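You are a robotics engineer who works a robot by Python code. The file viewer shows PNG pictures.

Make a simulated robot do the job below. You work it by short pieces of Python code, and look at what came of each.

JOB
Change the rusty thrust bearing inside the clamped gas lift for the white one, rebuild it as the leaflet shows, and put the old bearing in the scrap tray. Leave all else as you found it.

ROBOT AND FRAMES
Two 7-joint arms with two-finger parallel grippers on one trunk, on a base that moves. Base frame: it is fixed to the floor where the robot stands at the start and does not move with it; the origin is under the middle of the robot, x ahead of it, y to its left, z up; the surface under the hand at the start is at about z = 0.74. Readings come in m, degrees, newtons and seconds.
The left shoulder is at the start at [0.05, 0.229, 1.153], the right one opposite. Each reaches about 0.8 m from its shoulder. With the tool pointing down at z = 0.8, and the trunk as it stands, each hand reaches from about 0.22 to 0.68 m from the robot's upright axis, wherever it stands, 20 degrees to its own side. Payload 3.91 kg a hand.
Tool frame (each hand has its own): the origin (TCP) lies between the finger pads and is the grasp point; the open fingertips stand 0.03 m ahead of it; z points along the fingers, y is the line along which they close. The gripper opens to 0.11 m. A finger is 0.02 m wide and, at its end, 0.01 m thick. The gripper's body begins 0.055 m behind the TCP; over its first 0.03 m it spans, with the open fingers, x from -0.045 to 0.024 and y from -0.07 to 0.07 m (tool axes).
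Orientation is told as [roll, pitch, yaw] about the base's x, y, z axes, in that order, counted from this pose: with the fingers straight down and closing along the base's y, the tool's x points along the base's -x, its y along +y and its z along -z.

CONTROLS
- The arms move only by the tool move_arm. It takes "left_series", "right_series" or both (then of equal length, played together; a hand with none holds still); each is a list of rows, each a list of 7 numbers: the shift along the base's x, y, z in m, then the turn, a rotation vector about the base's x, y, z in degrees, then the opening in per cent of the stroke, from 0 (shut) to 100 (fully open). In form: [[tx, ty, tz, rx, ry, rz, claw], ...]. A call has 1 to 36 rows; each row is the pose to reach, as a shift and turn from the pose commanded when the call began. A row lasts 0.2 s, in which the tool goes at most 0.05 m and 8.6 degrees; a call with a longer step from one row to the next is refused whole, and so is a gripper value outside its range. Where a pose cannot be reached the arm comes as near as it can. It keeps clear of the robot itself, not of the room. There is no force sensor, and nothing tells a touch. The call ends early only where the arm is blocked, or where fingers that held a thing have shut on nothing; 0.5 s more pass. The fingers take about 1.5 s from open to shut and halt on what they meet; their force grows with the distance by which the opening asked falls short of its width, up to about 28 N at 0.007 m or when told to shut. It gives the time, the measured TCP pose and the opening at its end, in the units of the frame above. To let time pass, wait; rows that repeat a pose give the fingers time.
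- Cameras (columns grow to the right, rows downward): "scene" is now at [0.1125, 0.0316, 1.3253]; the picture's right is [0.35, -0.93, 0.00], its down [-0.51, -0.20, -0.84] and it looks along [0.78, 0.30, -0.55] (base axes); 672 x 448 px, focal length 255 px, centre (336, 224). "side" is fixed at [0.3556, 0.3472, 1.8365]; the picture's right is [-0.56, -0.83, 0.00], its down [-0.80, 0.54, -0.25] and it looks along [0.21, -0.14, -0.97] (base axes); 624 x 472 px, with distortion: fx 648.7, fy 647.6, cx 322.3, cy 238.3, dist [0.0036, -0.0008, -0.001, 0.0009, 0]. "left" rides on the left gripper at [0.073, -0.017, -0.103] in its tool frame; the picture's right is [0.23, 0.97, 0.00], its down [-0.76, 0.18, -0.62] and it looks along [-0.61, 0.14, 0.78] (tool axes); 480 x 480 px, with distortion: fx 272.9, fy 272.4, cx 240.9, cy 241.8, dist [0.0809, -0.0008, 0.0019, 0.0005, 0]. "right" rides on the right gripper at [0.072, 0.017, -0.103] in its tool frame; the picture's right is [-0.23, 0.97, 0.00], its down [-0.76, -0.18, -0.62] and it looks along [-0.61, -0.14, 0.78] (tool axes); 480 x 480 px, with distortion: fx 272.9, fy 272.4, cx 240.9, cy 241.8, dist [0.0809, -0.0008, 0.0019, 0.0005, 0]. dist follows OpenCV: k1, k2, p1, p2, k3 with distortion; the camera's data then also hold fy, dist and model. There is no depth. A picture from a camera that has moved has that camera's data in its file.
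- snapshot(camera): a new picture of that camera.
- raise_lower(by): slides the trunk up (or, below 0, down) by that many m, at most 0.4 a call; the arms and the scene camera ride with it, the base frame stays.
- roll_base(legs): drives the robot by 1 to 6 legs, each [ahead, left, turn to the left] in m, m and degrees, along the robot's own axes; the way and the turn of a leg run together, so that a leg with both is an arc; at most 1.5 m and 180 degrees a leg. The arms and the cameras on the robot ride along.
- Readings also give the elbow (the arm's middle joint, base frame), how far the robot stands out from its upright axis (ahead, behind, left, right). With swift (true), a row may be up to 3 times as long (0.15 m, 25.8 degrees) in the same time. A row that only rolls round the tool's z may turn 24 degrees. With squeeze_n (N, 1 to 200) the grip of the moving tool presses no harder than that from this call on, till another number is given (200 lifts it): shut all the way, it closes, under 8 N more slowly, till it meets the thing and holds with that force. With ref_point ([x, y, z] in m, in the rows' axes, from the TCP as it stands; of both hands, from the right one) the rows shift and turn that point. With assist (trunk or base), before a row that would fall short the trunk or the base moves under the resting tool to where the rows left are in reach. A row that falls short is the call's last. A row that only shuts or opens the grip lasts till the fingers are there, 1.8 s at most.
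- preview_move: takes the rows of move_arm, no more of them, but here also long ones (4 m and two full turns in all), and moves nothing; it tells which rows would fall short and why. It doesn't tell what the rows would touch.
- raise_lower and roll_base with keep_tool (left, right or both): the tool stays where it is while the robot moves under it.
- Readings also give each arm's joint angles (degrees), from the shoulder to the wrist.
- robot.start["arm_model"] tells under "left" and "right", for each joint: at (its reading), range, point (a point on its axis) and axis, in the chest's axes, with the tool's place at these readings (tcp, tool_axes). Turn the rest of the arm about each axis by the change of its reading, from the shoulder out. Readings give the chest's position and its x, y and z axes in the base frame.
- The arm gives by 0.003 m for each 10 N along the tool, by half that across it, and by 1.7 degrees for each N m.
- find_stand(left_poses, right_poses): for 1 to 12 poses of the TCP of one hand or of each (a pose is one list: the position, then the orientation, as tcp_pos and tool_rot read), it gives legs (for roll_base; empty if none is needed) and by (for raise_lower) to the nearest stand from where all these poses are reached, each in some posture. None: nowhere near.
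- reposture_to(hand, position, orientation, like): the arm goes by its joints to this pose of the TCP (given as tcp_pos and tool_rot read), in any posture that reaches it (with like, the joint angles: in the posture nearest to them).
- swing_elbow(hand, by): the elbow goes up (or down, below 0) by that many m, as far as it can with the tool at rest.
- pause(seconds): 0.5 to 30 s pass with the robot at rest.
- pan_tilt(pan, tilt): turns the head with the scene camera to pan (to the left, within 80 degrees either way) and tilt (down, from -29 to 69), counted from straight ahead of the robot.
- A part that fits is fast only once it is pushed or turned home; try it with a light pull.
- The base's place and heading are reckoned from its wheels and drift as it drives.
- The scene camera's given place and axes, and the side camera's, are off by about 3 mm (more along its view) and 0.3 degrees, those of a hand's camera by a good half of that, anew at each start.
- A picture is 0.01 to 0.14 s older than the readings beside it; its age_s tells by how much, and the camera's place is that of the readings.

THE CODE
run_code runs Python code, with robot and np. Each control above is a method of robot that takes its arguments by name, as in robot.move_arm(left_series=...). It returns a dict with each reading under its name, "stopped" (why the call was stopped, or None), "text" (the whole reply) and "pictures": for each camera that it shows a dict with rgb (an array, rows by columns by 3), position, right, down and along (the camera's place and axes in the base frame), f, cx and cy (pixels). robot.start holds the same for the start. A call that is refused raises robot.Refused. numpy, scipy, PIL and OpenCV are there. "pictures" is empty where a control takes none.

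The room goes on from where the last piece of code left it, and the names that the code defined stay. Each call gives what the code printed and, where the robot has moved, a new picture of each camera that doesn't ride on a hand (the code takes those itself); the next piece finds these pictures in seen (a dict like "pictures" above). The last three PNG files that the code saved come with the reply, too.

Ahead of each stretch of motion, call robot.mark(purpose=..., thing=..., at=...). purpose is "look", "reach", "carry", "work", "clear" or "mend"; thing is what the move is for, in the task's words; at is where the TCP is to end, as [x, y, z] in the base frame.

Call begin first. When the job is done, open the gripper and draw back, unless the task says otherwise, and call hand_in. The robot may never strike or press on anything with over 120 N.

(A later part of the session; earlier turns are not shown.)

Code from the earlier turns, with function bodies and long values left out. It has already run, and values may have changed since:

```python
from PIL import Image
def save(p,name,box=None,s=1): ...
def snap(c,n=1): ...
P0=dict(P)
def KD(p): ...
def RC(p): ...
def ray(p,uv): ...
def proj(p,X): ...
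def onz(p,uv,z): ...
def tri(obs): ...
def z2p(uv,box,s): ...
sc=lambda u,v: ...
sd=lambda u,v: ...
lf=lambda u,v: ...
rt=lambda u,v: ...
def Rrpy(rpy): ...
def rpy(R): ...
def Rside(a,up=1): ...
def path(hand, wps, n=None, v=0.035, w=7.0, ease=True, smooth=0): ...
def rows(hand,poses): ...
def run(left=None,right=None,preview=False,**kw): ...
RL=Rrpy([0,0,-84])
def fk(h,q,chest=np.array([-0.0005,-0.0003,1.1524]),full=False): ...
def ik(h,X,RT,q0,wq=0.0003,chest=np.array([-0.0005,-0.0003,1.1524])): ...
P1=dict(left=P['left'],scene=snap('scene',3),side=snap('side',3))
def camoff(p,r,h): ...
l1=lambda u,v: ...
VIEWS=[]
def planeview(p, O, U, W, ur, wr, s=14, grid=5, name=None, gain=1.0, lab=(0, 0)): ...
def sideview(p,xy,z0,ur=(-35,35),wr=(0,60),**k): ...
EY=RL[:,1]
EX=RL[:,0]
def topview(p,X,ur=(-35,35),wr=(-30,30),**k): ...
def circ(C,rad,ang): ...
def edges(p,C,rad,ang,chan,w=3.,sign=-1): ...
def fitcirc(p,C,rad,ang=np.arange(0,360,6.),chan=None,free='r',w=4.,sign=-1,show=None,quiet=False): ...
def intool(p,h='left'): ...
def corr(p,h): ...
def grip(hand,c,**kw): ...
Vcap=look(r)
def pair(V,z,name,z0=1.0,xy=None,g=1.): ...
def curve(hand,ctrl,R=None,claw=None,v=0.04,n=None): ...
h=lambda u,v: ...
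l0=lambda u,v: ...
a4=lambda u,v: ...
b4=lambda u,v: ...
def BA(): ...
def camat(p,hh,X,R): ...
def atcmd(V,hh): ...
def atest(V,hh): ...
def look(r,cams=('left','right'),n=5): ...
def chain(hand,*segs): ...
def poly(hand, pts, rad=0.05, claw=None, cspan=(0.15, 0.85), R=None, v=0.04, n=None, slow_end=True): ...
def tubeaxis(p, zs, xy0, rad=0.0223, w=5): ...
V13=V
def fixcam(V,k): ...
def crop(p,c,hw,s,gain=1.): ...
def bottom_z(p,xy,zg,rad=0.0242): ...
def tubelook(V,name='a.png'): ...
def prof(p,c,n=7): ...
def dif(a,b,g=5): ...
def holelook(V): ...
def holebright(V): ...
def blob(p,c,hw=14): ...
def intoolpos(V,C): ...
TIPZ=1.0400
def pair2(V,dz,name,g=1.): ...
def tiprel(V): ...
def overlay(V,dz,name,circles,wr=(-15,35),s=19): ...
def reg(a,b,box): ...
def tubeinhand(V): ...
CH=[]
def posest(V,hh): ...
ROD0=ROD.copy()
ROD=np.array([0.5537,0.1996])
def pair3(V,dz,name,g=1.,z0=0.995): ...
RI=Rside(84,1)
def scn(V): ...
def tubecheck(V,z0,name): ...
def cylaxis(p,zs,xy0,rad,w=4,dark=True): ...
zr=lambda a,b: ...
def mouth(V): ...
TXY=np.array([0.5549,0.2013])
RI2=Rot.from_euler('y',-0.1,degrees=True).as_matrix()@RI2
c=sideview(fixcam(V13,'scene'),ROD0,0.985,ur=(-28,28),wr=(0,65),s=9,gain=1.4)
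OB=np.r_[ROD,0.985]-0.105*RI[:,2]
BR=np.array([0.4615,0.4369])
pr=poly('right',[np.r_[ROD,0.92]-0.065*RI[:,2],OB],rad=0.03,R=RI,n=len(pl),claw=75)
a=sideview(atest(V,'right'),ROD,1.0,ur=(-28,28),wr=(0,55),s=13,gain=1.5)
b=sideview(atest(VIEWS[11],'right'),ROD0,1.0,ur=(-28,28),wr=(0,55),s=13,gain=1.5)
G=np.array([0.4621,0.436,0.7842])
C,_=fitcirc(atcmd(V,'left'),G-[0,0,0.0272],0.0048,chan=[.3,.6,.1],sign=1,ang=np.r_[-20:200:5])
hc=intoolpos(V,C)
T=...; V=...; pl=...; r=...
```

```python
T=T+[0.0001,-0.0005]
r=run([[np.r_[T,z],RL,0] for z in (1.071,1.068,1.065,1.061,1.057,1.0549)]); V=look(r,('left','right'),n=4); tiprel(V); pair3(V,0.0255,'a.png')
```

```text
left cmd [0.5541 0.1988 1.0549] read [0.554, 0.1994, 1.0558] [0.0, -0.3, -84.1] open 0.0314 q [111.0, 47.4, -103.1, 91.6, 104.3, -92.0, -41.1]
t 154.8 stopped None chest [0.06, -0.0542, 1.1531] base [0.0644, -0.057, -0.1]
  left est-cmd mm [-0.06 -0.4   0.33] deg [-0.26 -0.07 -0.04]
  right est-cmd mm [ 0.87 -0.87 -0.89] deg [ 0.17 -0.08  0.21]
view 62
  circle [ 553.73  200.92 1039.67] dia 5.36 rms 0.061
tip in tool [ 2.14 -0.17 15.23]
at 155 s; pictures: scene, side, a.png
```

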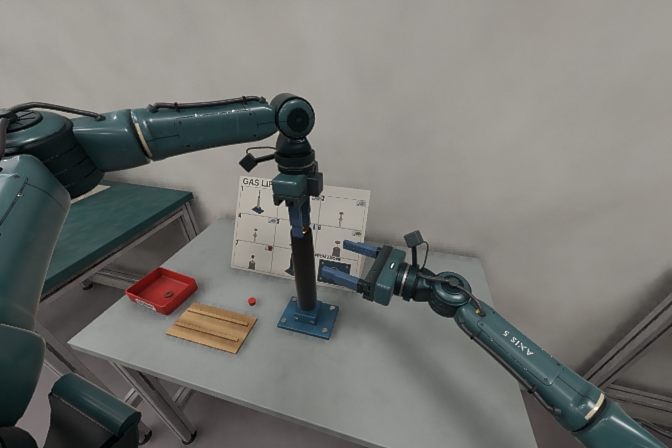

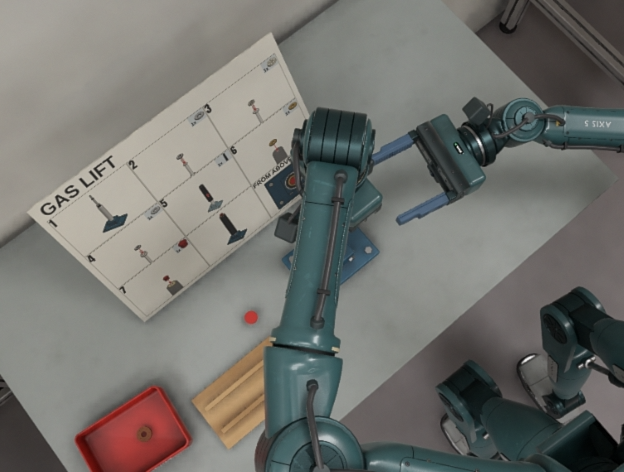

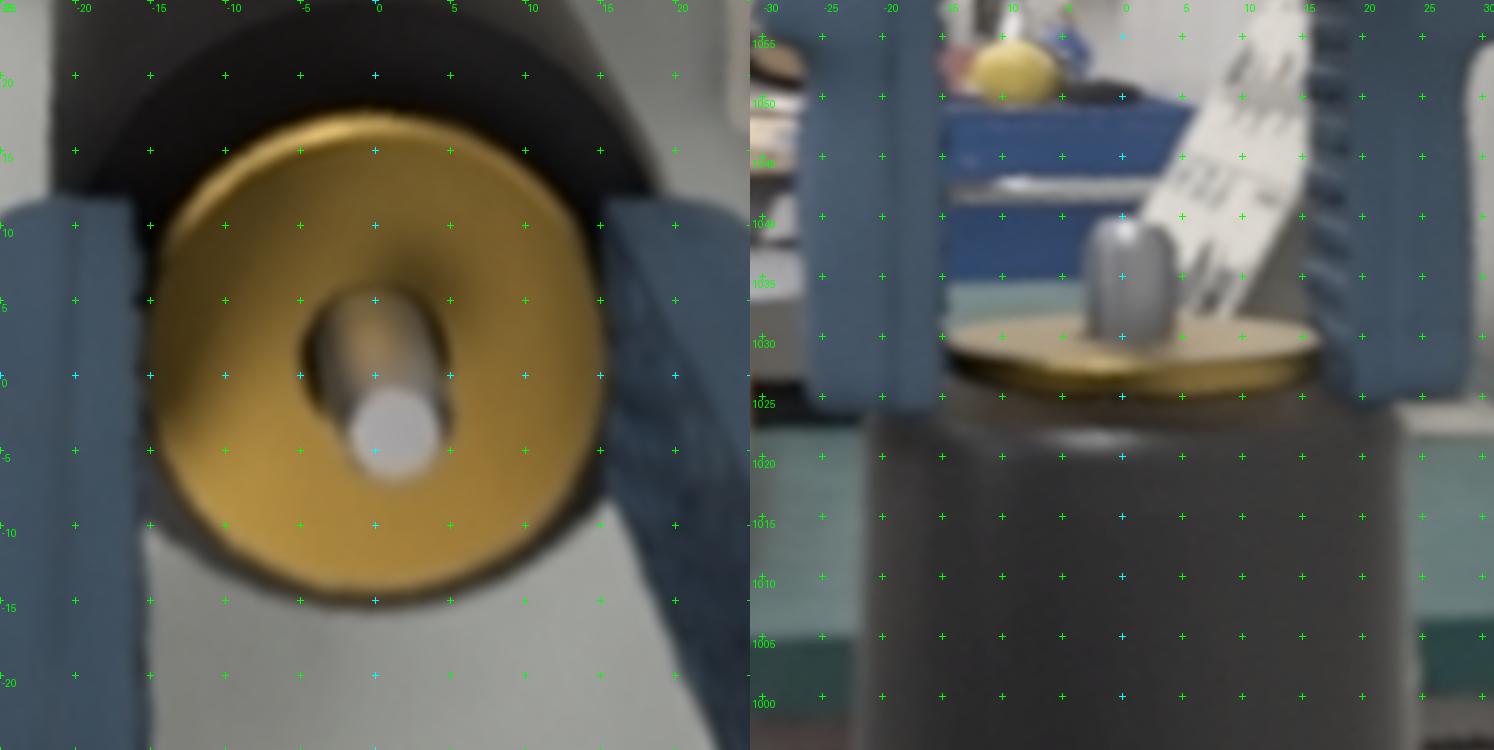

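```python
robot.mark(purpose="clear",thing="brass washer",at=[*T,1.10])
r=grip('left',38)
CP=np.array([0.5396,0.3702])
pl=poly('left',[[*T,1.112],[*CP,1.10],[*CP,0.795]],rad=[(0.03,0.05),(0.1,0.2)],claw=31,cspan=(0.3,0.85),v=0.04)
robot.mark(purpose="reach",thing="red cap on the table",at=[*CP,0.7745])
r=run(pl); CH.append(r['chest position']); V=look(r,('left','right'),n=6)
a=topview(atcmd(V,'left'),[*CP,0.7543],ur=(-25,25),wr=(-25,25),s=15); b=sideview(atest(V,'right'),ROD,0.995,ur=(-31,31),wr=(0,63),s=12,gain=1.3)
Image.fromarray(np.hstack([np.array(a)[:750],np.array(b)[:750]])).save('a.png')
```

```text
left cmd [0.5541 0.1988 1.0549] read [0.554, 0.1994, 1.0557] [0.0, -0.3, -84.1] open 0.0413 q [111.0, 47.4, -103.1, 91.6, 104.3, -92.0, -41.1]
t 155.3 stopped None chest [0.06, -0.0542, 1.1531] base [0.0644, -0.057, -0.1]
left cmd [0.5396 0.3702 0.795 ] read [0.5384, 0.3688, 0.7954] [-0.1, 0.0, -84.1] open 0.0355 q [85.8, 59.5, -115.8, 78.0, 94.4, -61.0, -66.2]
t 158.8 stopped None chest [0.0606, -0.0544, 1.1507] base [0.0644, -0.057, -0.1]
  left est-cmd mm [-2.07 -0.37  0.47] deg [-0.    0.17 -0.08]
  right est-cmd mm [ 0.61 -0.79 -0.64] deg [ 0.19 -0.02  0.23]
view 63
at 159 s; pictures: scene, side, a.png
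```

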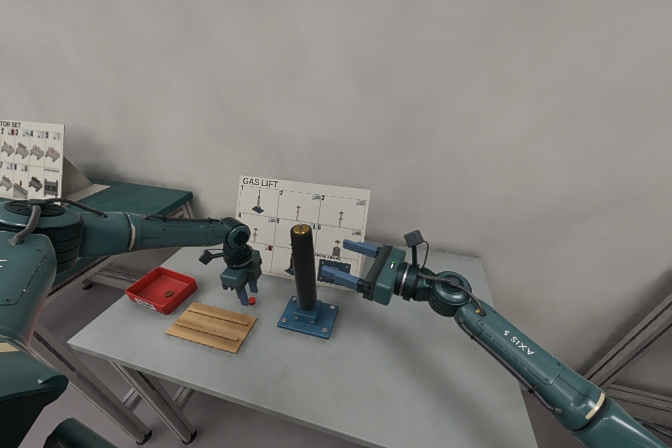

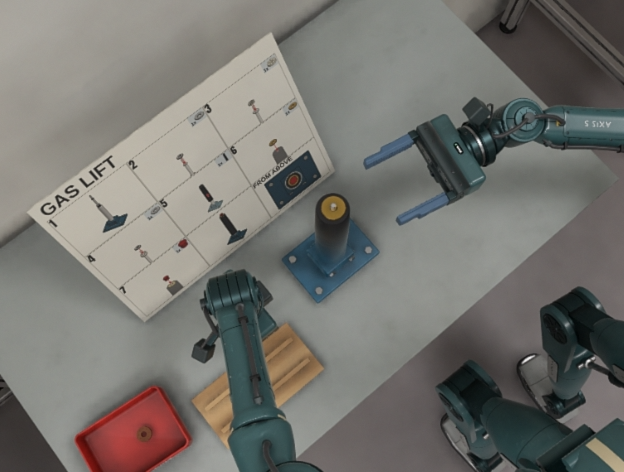

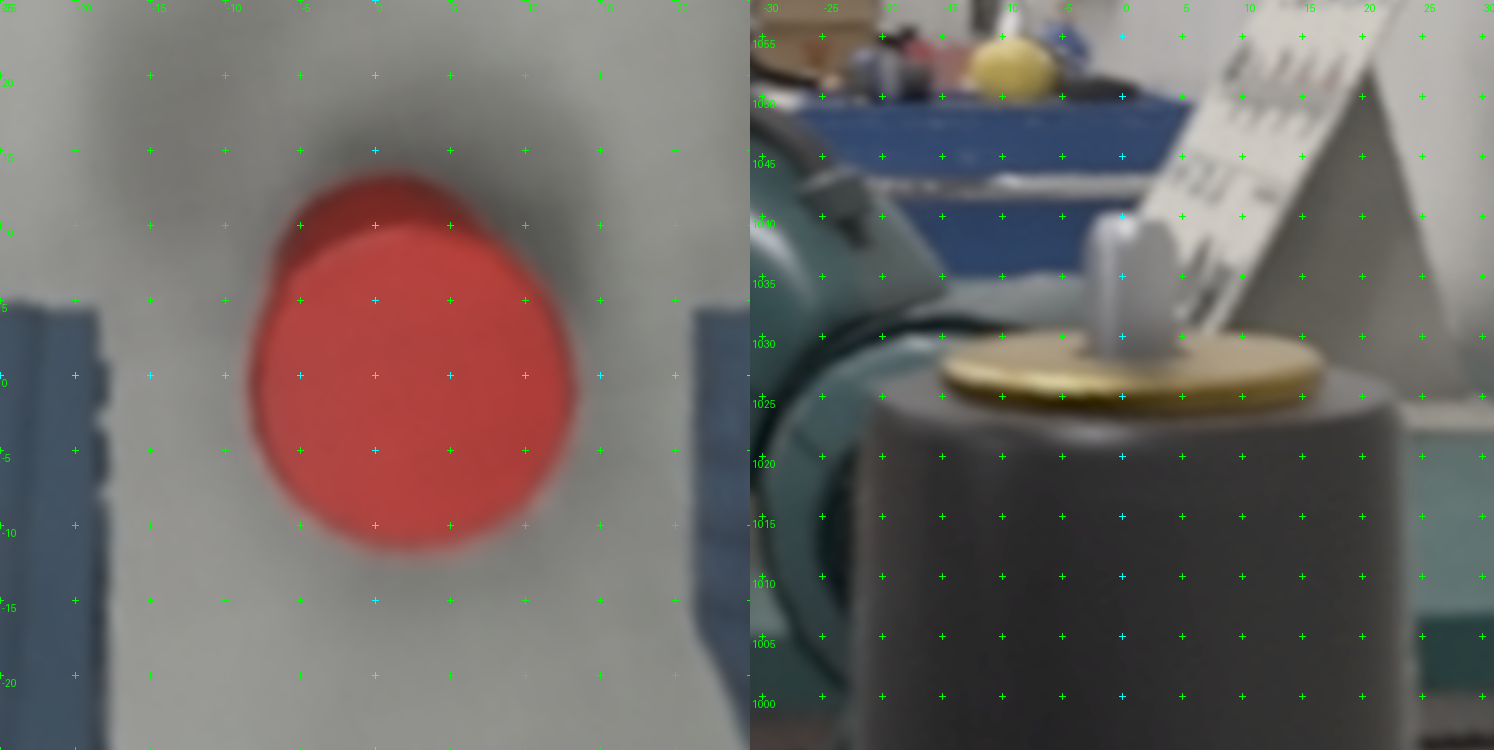

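```python
G=np.array([0.5419,0.3695,0.775])
r=run(poly('left',[G],n=4)); V=look(r,('left',))
a=topview(atcmd(V,'left'),G-[0,0,0.0207],ur=(-20,20),wr=(-20,20),s=13)
r=grip('left',0,squeeze_n=200); V=look(r,('left',)); Vc=V
b=topview(atcmd(V,'left'),G-[0,0,0.0207],ur=(-20,20),wr=(-20,20),s=13)
c=topview(atcmd(Vcap,'left'),Vcap['cmd']['left'][0]-[0,0,0.0197],ur=(-20,20),wr=(-20,20),s=13)
Image.fromarray(np.hstack([a,b,c])).save('a.png')
```

```text
left cmd [0.5419 0.3695 0.775 ] read [0.5423, 0.368, 0.7766] [-0.1, 0.0, -84.1] open 0.0355 q [82.9, 57.3, -115.5, 74.8, 95.0, -58.8, -67.1]
t 159.9 stopped None chest [0.0607, -0.0544, 1.1507] base [0.0644, -0.057, -0.1]
  left est-cmd mm [-0.5  -0.73  1.46] deg [-0.06  0.17 -0.09]
view 64
left cmd [0.5419 0.3695 0.775 ] read [0.5415, 0.3691, 0.7761] [-0.1, 0.0, -84.1] open 0.0204 q [82.9, 57.5, -115.4, 74.8, 95.0, -58.8, -67.2]
t 160.7 stopped None chest [0.0606, -0.0544, 1.1507] base [0.0644, -0.057, -0.1]
  left est-cmd mm [-0.69 -0.06  1.22] deg [-0.09  0.15 -0.05]
view 65
at 161 s; pictures: scene, side, a.png
```

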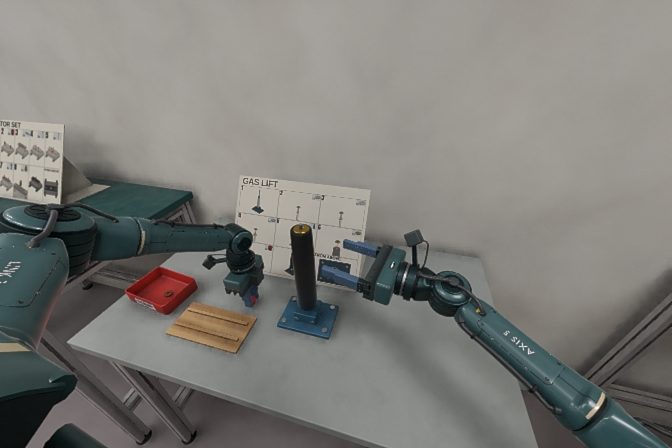

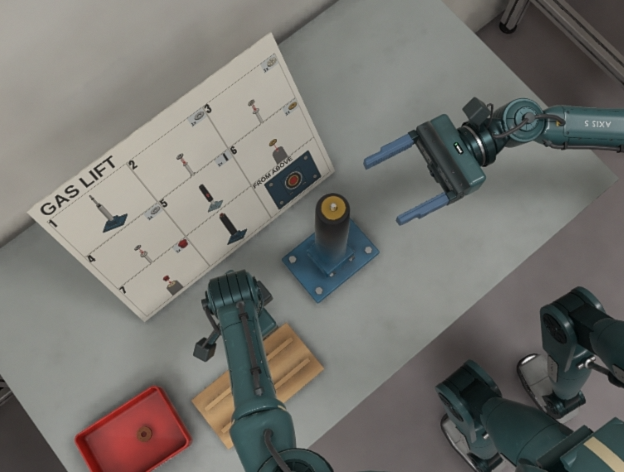

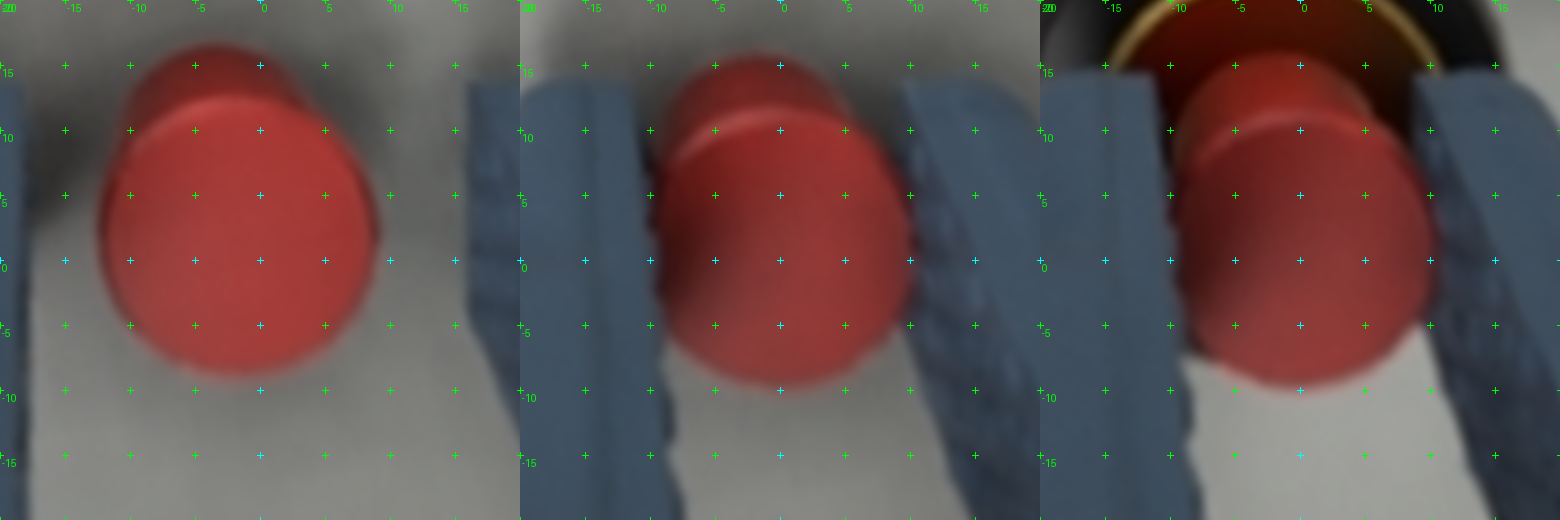

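```python
T=np.array([0.554,0.1998])
pl=poly('left',[[*G[:2],1.10],[*T,1.115],[*T,1.0795]],rad=[(0.2,0.1),(0.05,0.02)],v=0.038)
robot.mark(purpose="carry",thing="red cap, onto the rod's tip (leaflet step 7)",at=[*T,1.065])
r=run(pl); CH.append(r['chest position']); V=look(r,('left','right'),n=8)
X,_=posest(V,'left'); zt=(X[2]-TIPZ)*1000; print(zt)
overlay(V,0.0218,'a.png',[((0.45,0.1,21.8),10.6,'cyan'),((0.45,0.1,36.3),8.6,'cyan'),((0.45,0.1,zt+14.7),21,'yellow'),((0.45,0.1,zt+12.2),15.8,'lime')],wr=(-15,35))
sideview(atest(V,'right'),ROD,1.015,ur=(-30,30),wr=(0,50),s=16,gain=1.5,name='b.png')
```

```text
left cmd [0.554  0.1998 1.0795] read [0.5532, 0.1985, 1.0807] [0.0, 0.0, -84.0] open 0.0204 q [113.8, 46.7, -102.8, 90.1, 106.2, -94.8, -41.7]
t 164.4 stopped None chest [0.0604, -0.0551, 1.1529] base [0.0644, -0.057, -0.1]
  left est-cmd mm [-1.13 -0.58  1.17] deg [-0.06  0.04 -0.02]
  right est-cmd mm [ 0.68 -0.88 -0.4 ] deg [ 0.15 -0.07  0.22]
view 66
40.67105819315686
at 164 s; pictures: scene, side, a.png, b.png
```

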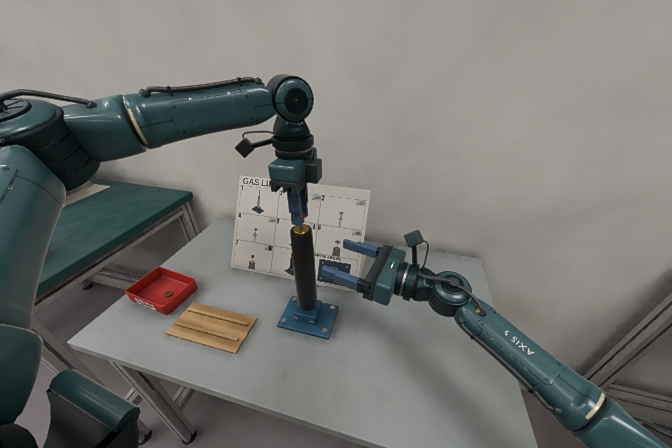

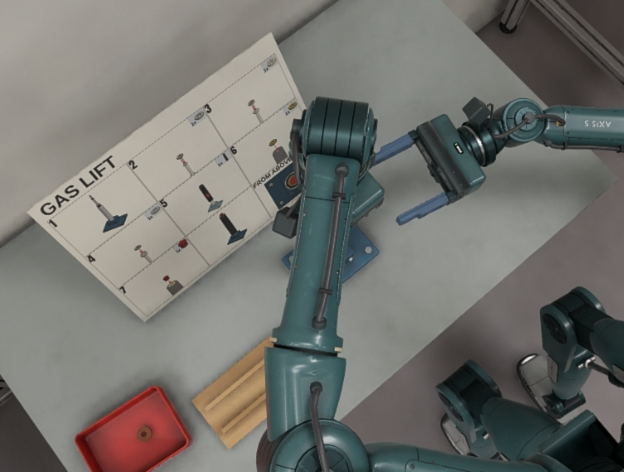

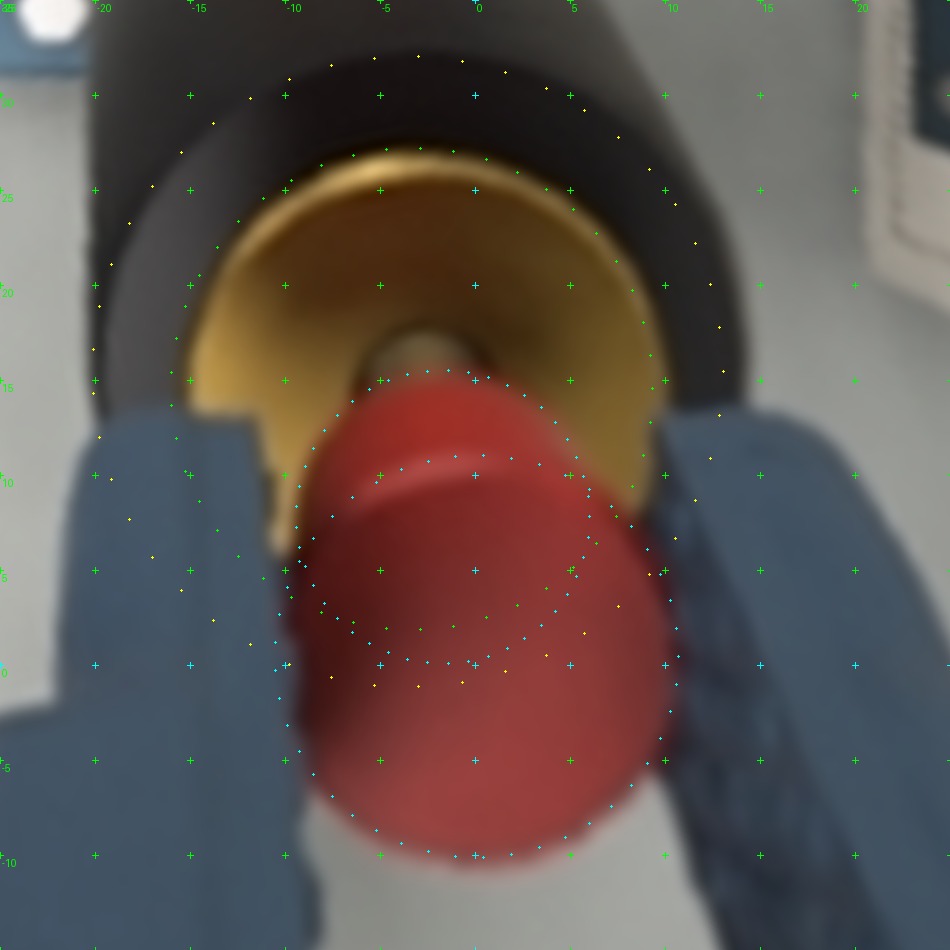

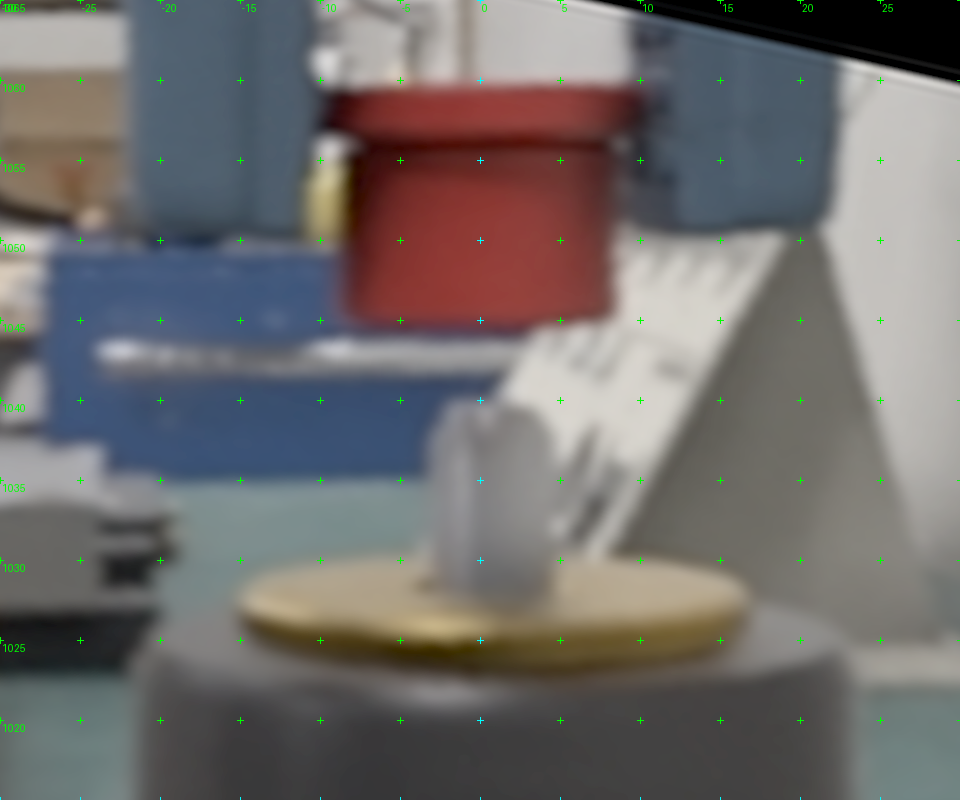

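```python
T=T+[0.0005,-0.0002]
r=run([[np.r_[T,z],RL,0] for z in (1.077,1.075,1.073,1.0705)]); V=look(r,('left','right'),n=6)
def capview(V,name):
    X,_=posest(V,'left'); zt=(X[2]-TIPZ)*1000; print('zt',zt)
    overlay(V,0.0209,'tmp.jpg',[((0.9,0.1,20.9),10.6,'cyan'),((0.85,0.1,35.6),8.6,'cyan'),((0.85,0.1,zt+14.7),21,'yellow')],wr=(-15,35),s=14)
    b=sideview(atest(V,'right'),ROD,1.015,ur=(-30,30),wr=(0,50),s=14,gain=1.5)
    Image.fromarray(np.hstack([np.array(Image.open('tmp.jpg'))[:700],np.array(b)[:700]])).save(name)
capview(V,'a.png')
```

```text
left cmd [0.5545 0.1996 1.0705] read [0.5552, 0.1997, 1.0706] [-0.1, 0.0, -84.0] open 0.0204 q [112.8, 46.9, -103.0, 90.4, 105.5, -93.9, -41.7]
t 165.5 stopped None chest [0.0604, -0.0551, 1.1529] base [0.0644, -0.057, -0.1]
  left est-cmd mm [-0.09  0.04  0.28] deg [ 0.    0.1  -0.03]
  right est-cmd mm [ 0.9  -0.98 -0.64] deg [ 0.17 -0.06  0.17]
view 67
zt 30.7809304587352
at 166 s; pictures: scene, side, a.png
```

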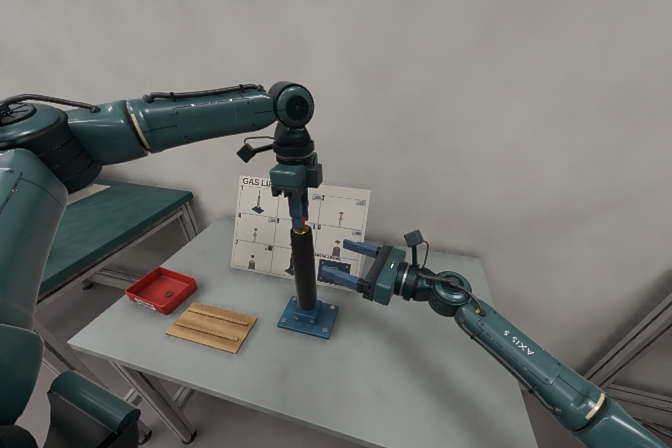

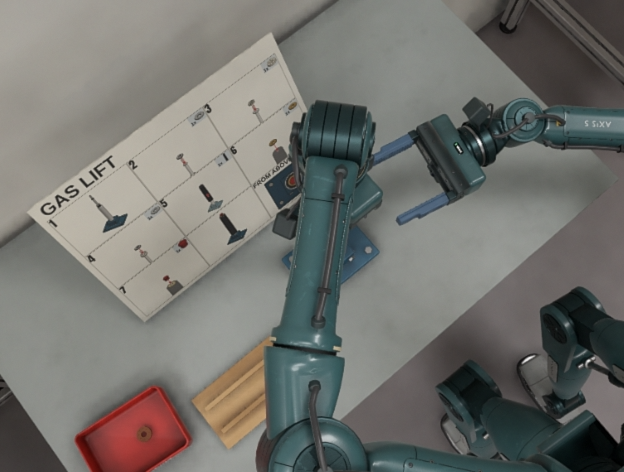

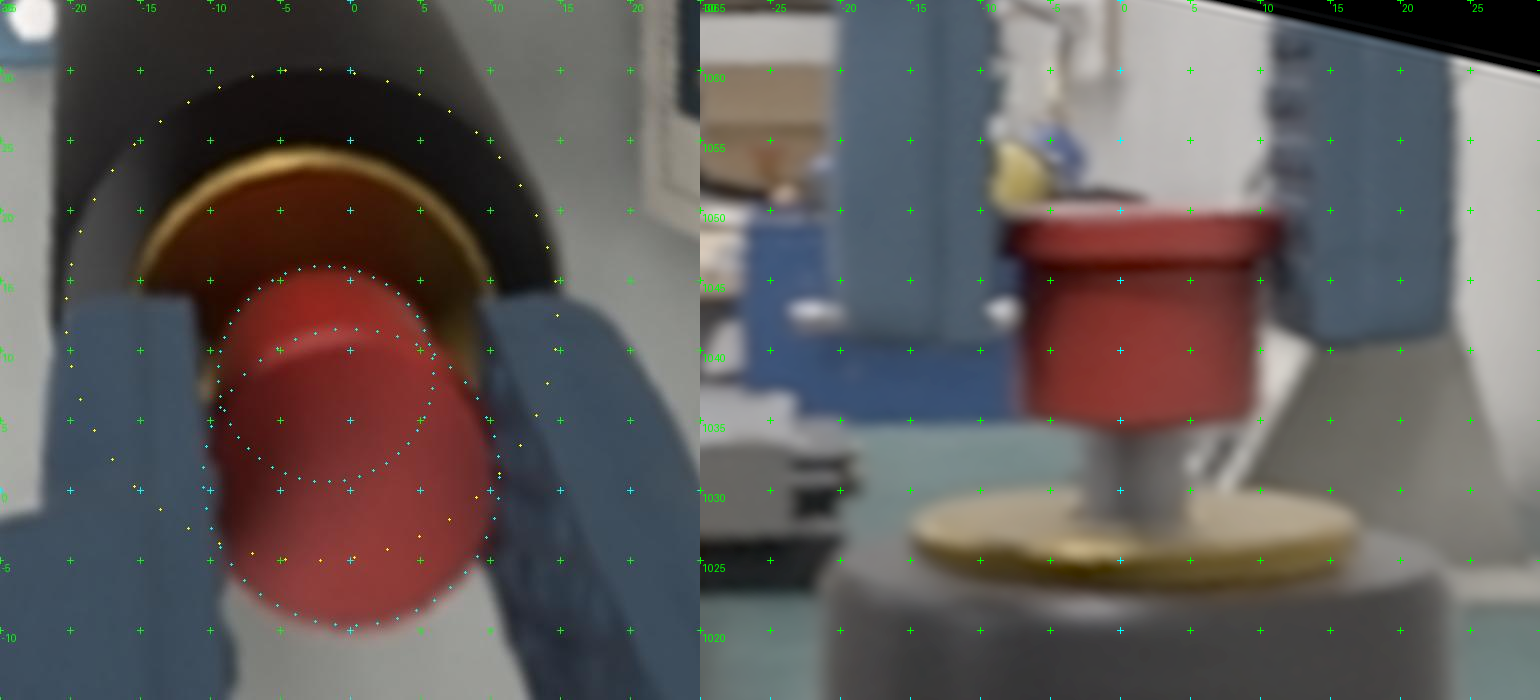

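```python
robot.mark(purpose="work",thing="red cap: press it home",at=[*T,1.064])
T=T+[-0.0002,0]
r=run([[np.r_[T,z],RL,0] for z in (1.068,1.0655,1.063,1.061,1.0598)]); V=look(r,('left','right'),n=6); Vpress=V
capview(V,'a.png')
def cmpcap(V,name):
    a=sideview(atest(V,'right'),ROD,1.018,ur=(-25,25),wr=(0,32),s=15,gain=1.5); b=sideview(atest(Vcap,'right'),ROD0,1.018,ur=(-25,25),wr=(0,32),s=15,gain=1.5)
    Image.fromarray(np.hstack([a,b])).save(name)
cmpcap(V,'b.png')
```

```text
left cmd [0.5543 0.1996 1.0598] read [0.5548, 0.1993, 1.0654] [0.3, 0.0, -84.3] open 0.0204 q [112.1, 47.3, -102.9, 91.0, 104.9, -93.1, -41.6]
t 166.8 stopped None chest [0.0599, -0.0556, 1.153] base [0.0644, -0.057, -0.1]
  left est-cmd mm [-0.23  0.3   5.64] deg [-0.1  -0.22 -0.23]
  right est-cmd mm [ 0.94 -1.04 -0.51] deg [ 0.2  -0.09  0.23]
view 68
zt 25.444997051724762
at 167 s; pictures: scene, side, a.png, b.png
```

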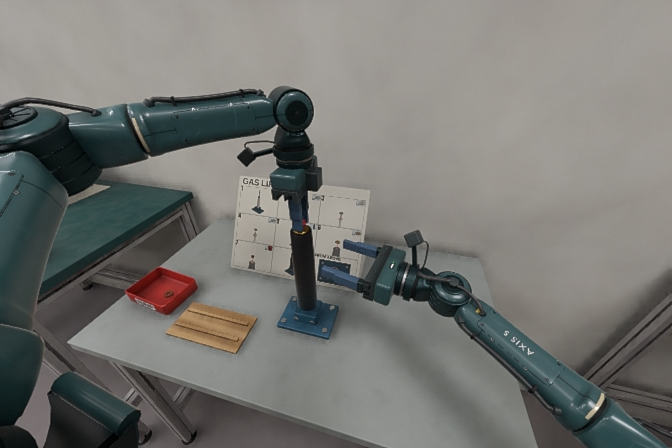

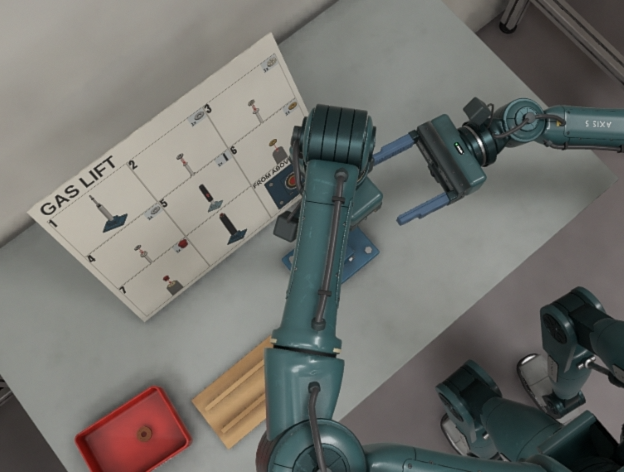

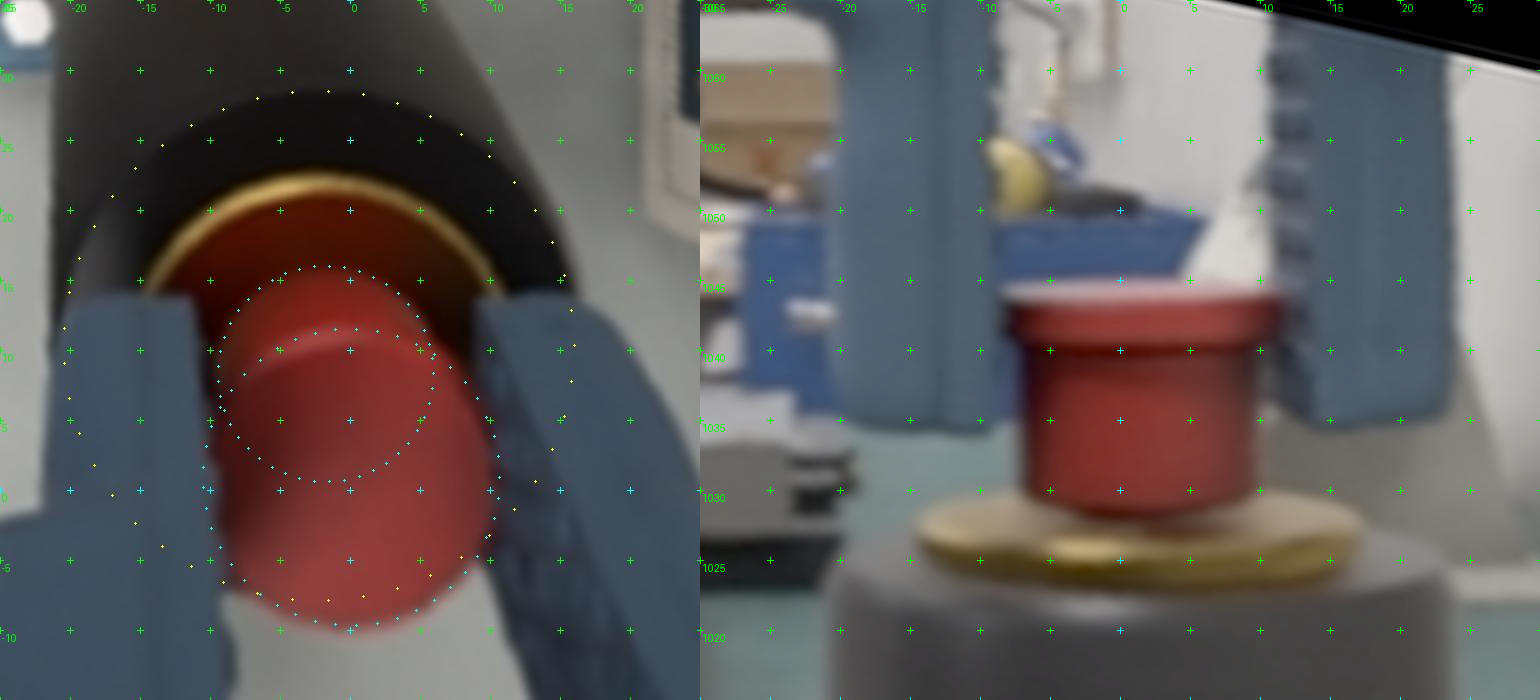

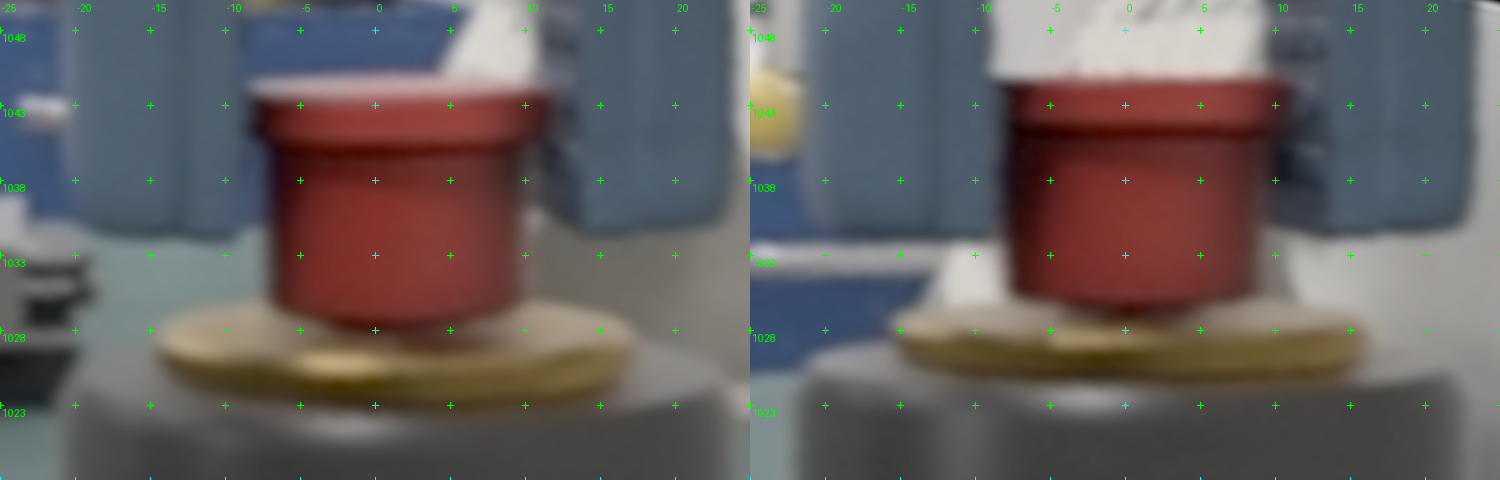

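```python
r=run([[np.r_[T,z],RL,0] for z in (1.058,1.0575,1.061,1.0645)]); Vn=look(r,('left','right'),n=5)
robot.mark(purpose="work",thing="red cap: check it with a light pull",at=[*T,1.0695])
r=run([[np.r_[T,z],RL,0] for z in (1.0646,1.0648,1.065,1.0655,1.0665,1.068,1.0695)],squeeze_n=2); V=look(r,('left','right'),n=6)
a=sideview(atest(Vn,'right'),ROD,1.018,ur=(-25,25),wr=(0,36),s=15,gain=1.5); b=sideview(atest(V,'right'),ROD,1.018,ur=(-25,25),wr=(0,36),s=15,gain=1.5)
Image.fromarray(np.hstack([a,b])).save('a.png')
```

```text
left cmd [0.5543 0.1996 1.0645] read [0.5549, 0.1992, 1.0654] [-0.1, 0.0, -84.2] open 0.0204 q [112.0, 47.1, -102.8, 90.9, 104.9, -93.4, -41.5]
t 167.9 stopped None chest [0.0604, -0.0551, 1.1527] base [0.0644, -0.057, -0.1]
  left est-cmd mm [-0.36 -0.39  0.59] deg [-0.03  0.04 -0.15]
  right est-cmd mm [ 0.99 -0.61 -0.46] deg [ 0.16 -0.03  0.22]
view 69
left cmd [0.5543 0.1996 1.0695] read [0.5549, 0.1997, 1.0677] [-0.3, 0.0, -84.2] open 0.0217 q [112.2, 47.0, -102.5, 90.6, 105.2, -93.9, -41.6]
t 169.9 stopped None chest [0.0606, -0.055, 1.1529] base [0.0644, -0.057, -0.1]
  left est-cmd mm [-0.15  0.16 -1.51] deg [-0.09  0.2  -0.13]
  right est-cmd mm [ 0.99 -0.35 -0.74] deg [ 0.15 -0.07  0.26]
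view 70
at 170 s; pictures: scene, side, a.png
```

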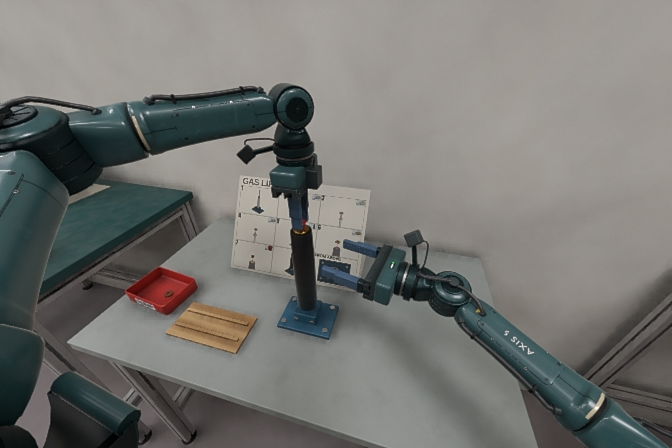

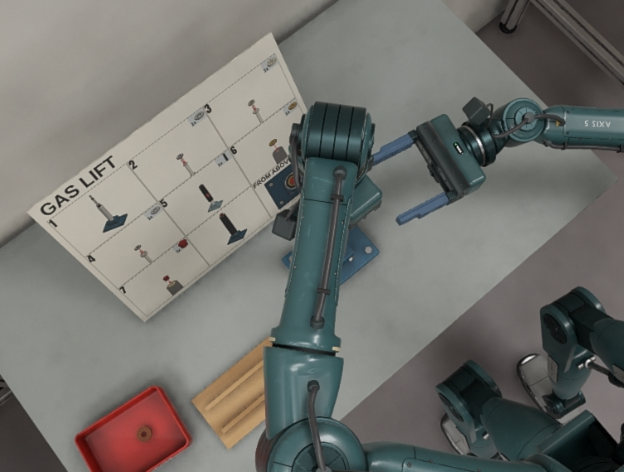

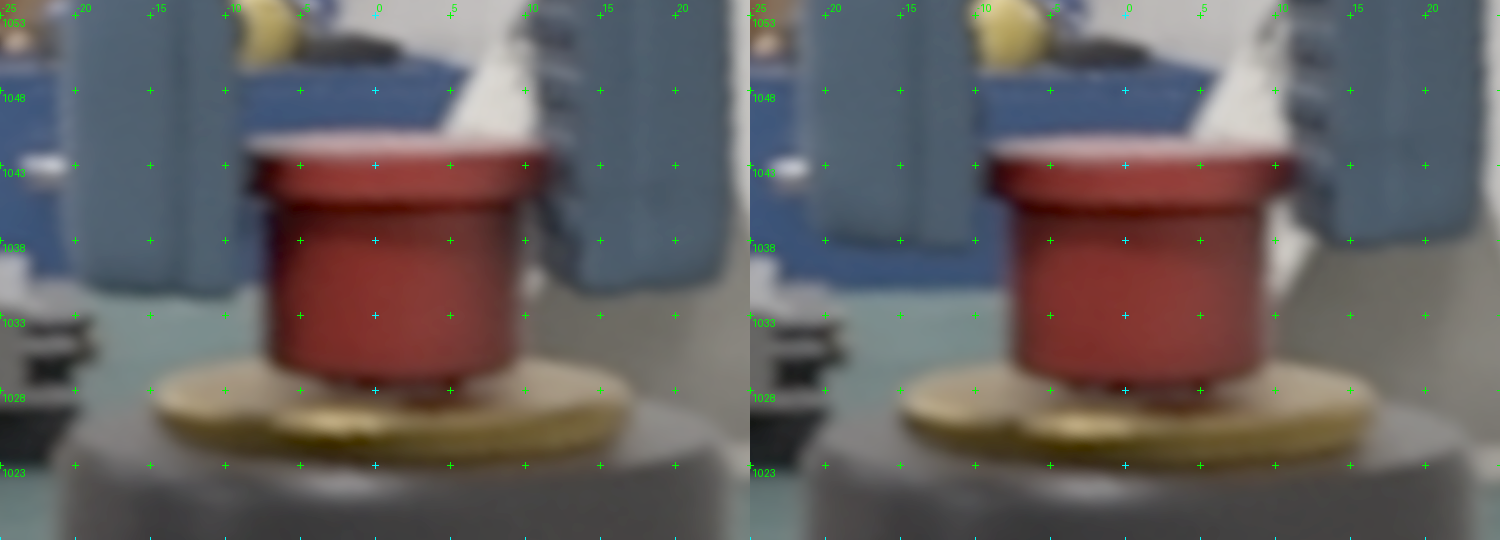

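```python
robot.mark(purpose="clear",thing="rebuilt gas lift",at=[0.47,0.35,1.15])
r=grip('left',40,squeeze_n=200)
pl=poly('left',[[*T,1.125],[0.47,0.35,1.15]],rad=[(0.025,0.05)],claw=100,cspan=(0.05,1),n=9)
pr=poly('right',[[0.52,-0.04,1.03]],claw=100,n=9)
r=run(pl,pr); V=look(r,('left','right','scene','side'),n=6)
a=sideview(atest(V,'right'),ROD,1.0,ur=(-28,28),wr=(0,55),s=13,gain=1.5); b=sideview(atest(VIEWS[0],'right'),ROD0,1.0,ur=(-28,28),wr=(0,55),s=13,gain=1.5)
Image.fromarray(np.hstack([a,b])).save('a.png')
save(V['scene'],'b.png',box=(110,165,390,365),s=5)
print('tray shift px',reg(P1['side'],V['side'],(70,400,125,455)),'leaflet',reg(P0['side'],V['side'],(30,150,140,240)))
```

```text
left cmd [0.5543 0.1996 1.0695] read [0.5539, 0.1988, 1.0698] [-0.2, 0.0, -84.2] open 0.0437 q [112.4, 47.1, -102.4, 90.7, 105.2, -94.1, -41.5]
t 170.7 stopped None chest [0.0604, -0.0551, 1.1529] base [0.0644, -0.057, -0.1]
left cmd [0.47 0.35 1.15] read [0.4704, 0.3493, 1.1507] [0.4, -0.2, -84.3] open 0.1081 q [124.8, 69.7, -99.0, 94.8, 104.5, -112.2, -56.9]
right cmd [ 0.52 -0.04  1.03] read [0.5195, -0.0409, 1.0287] [-125.4, 89.9, 138.6] open 0.1077 q [45.9, 36.1, -54.9, 102.7, -50.6, 33.7, -68.8]
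t 173.5 stopped None chest [0.0605, -0.0551, 1.1532] base [0.0644, -0.057, -0.1]
  left est-cmd mm [ 0.31 -0.88  0.98] deg [-0.17 -0.32 -0.17]
  right est-cmd mm [-0.41 -0.4  -0.72] deg [ 0.08  0.14 -0.  ]
view 71
tray shift px (array([ 0.18, -0.07]), 1.15) leaflet (array([0.01, 0.  ]), 1.28)
at 174 s; pictures: scene, side, a.png, b.png
```

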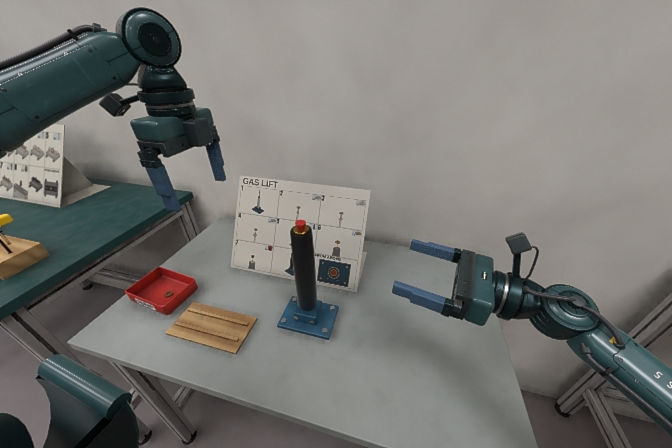

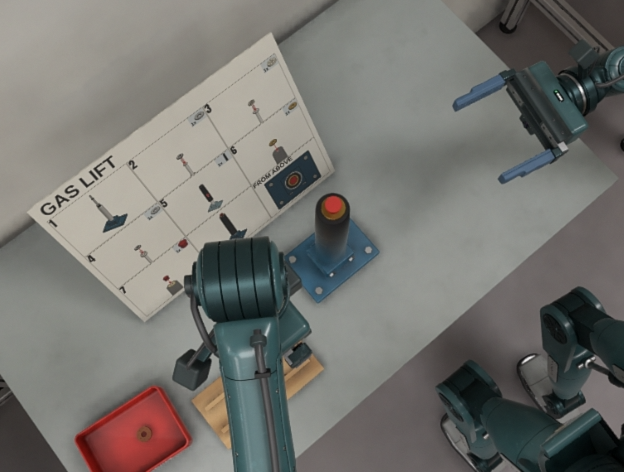

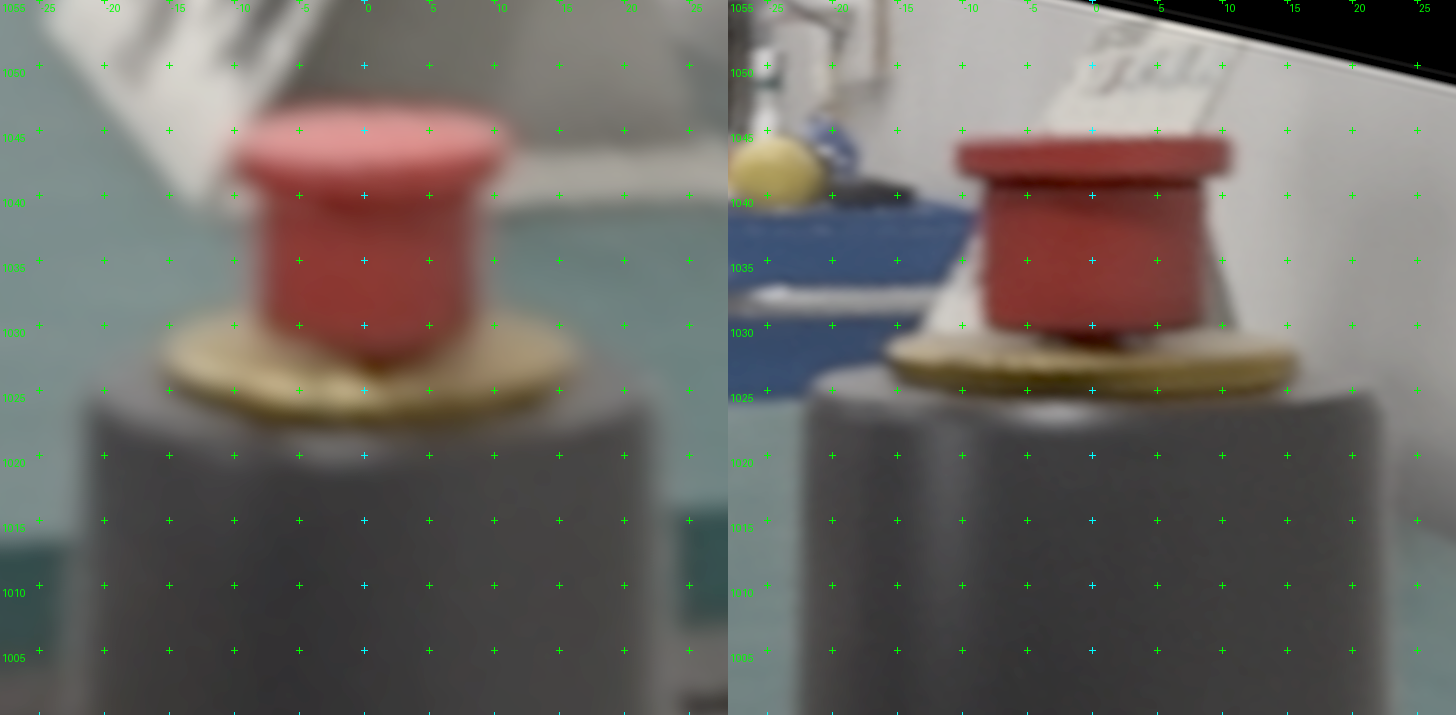

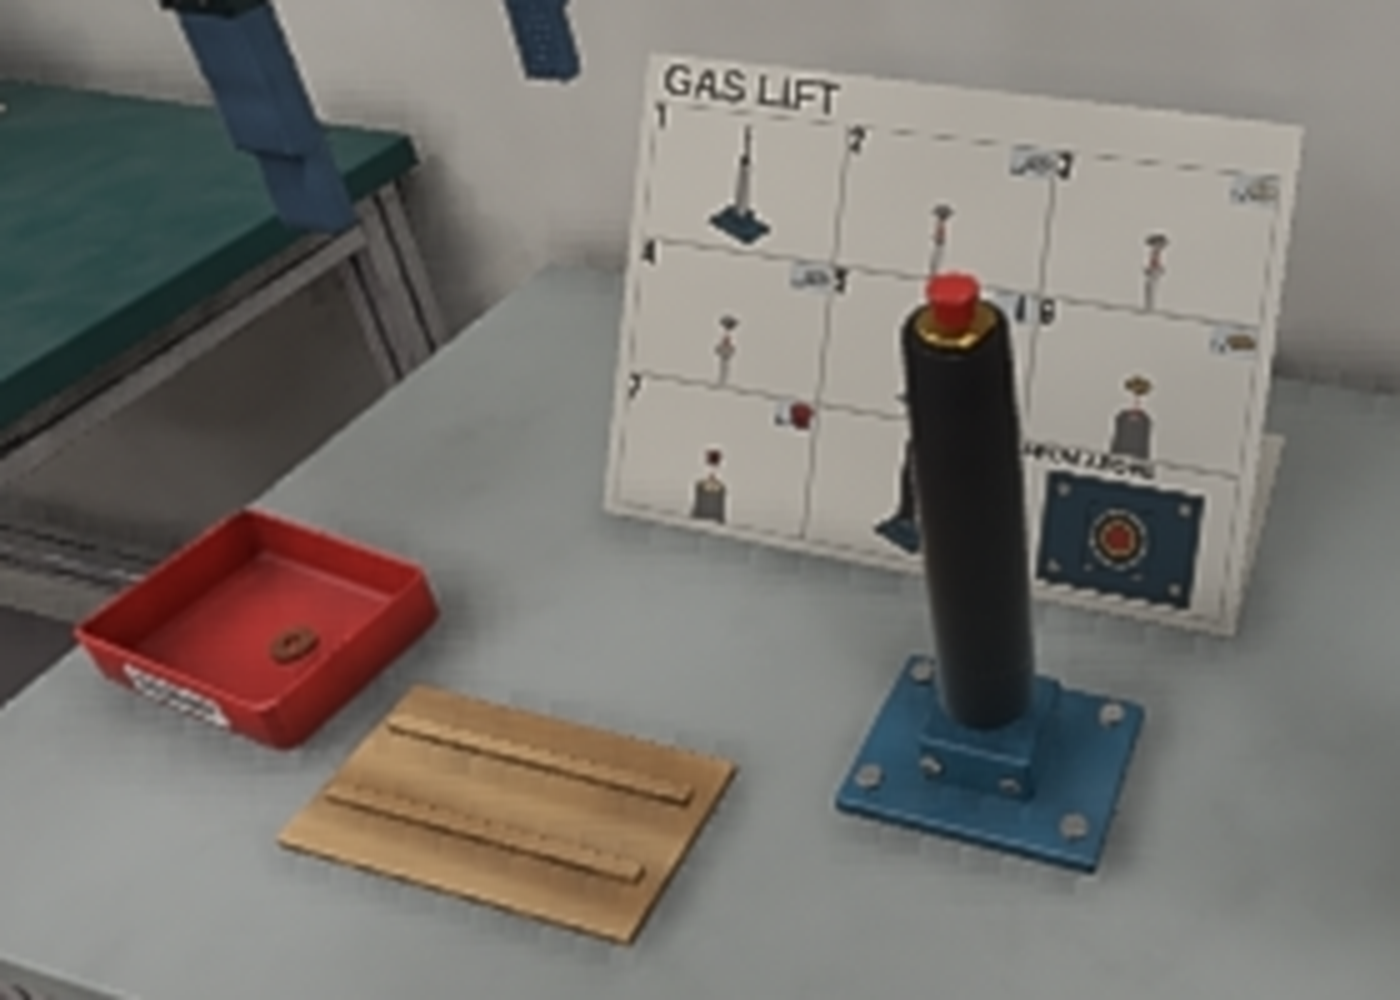

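Request:
hand_in()

```text
Handed in.
```

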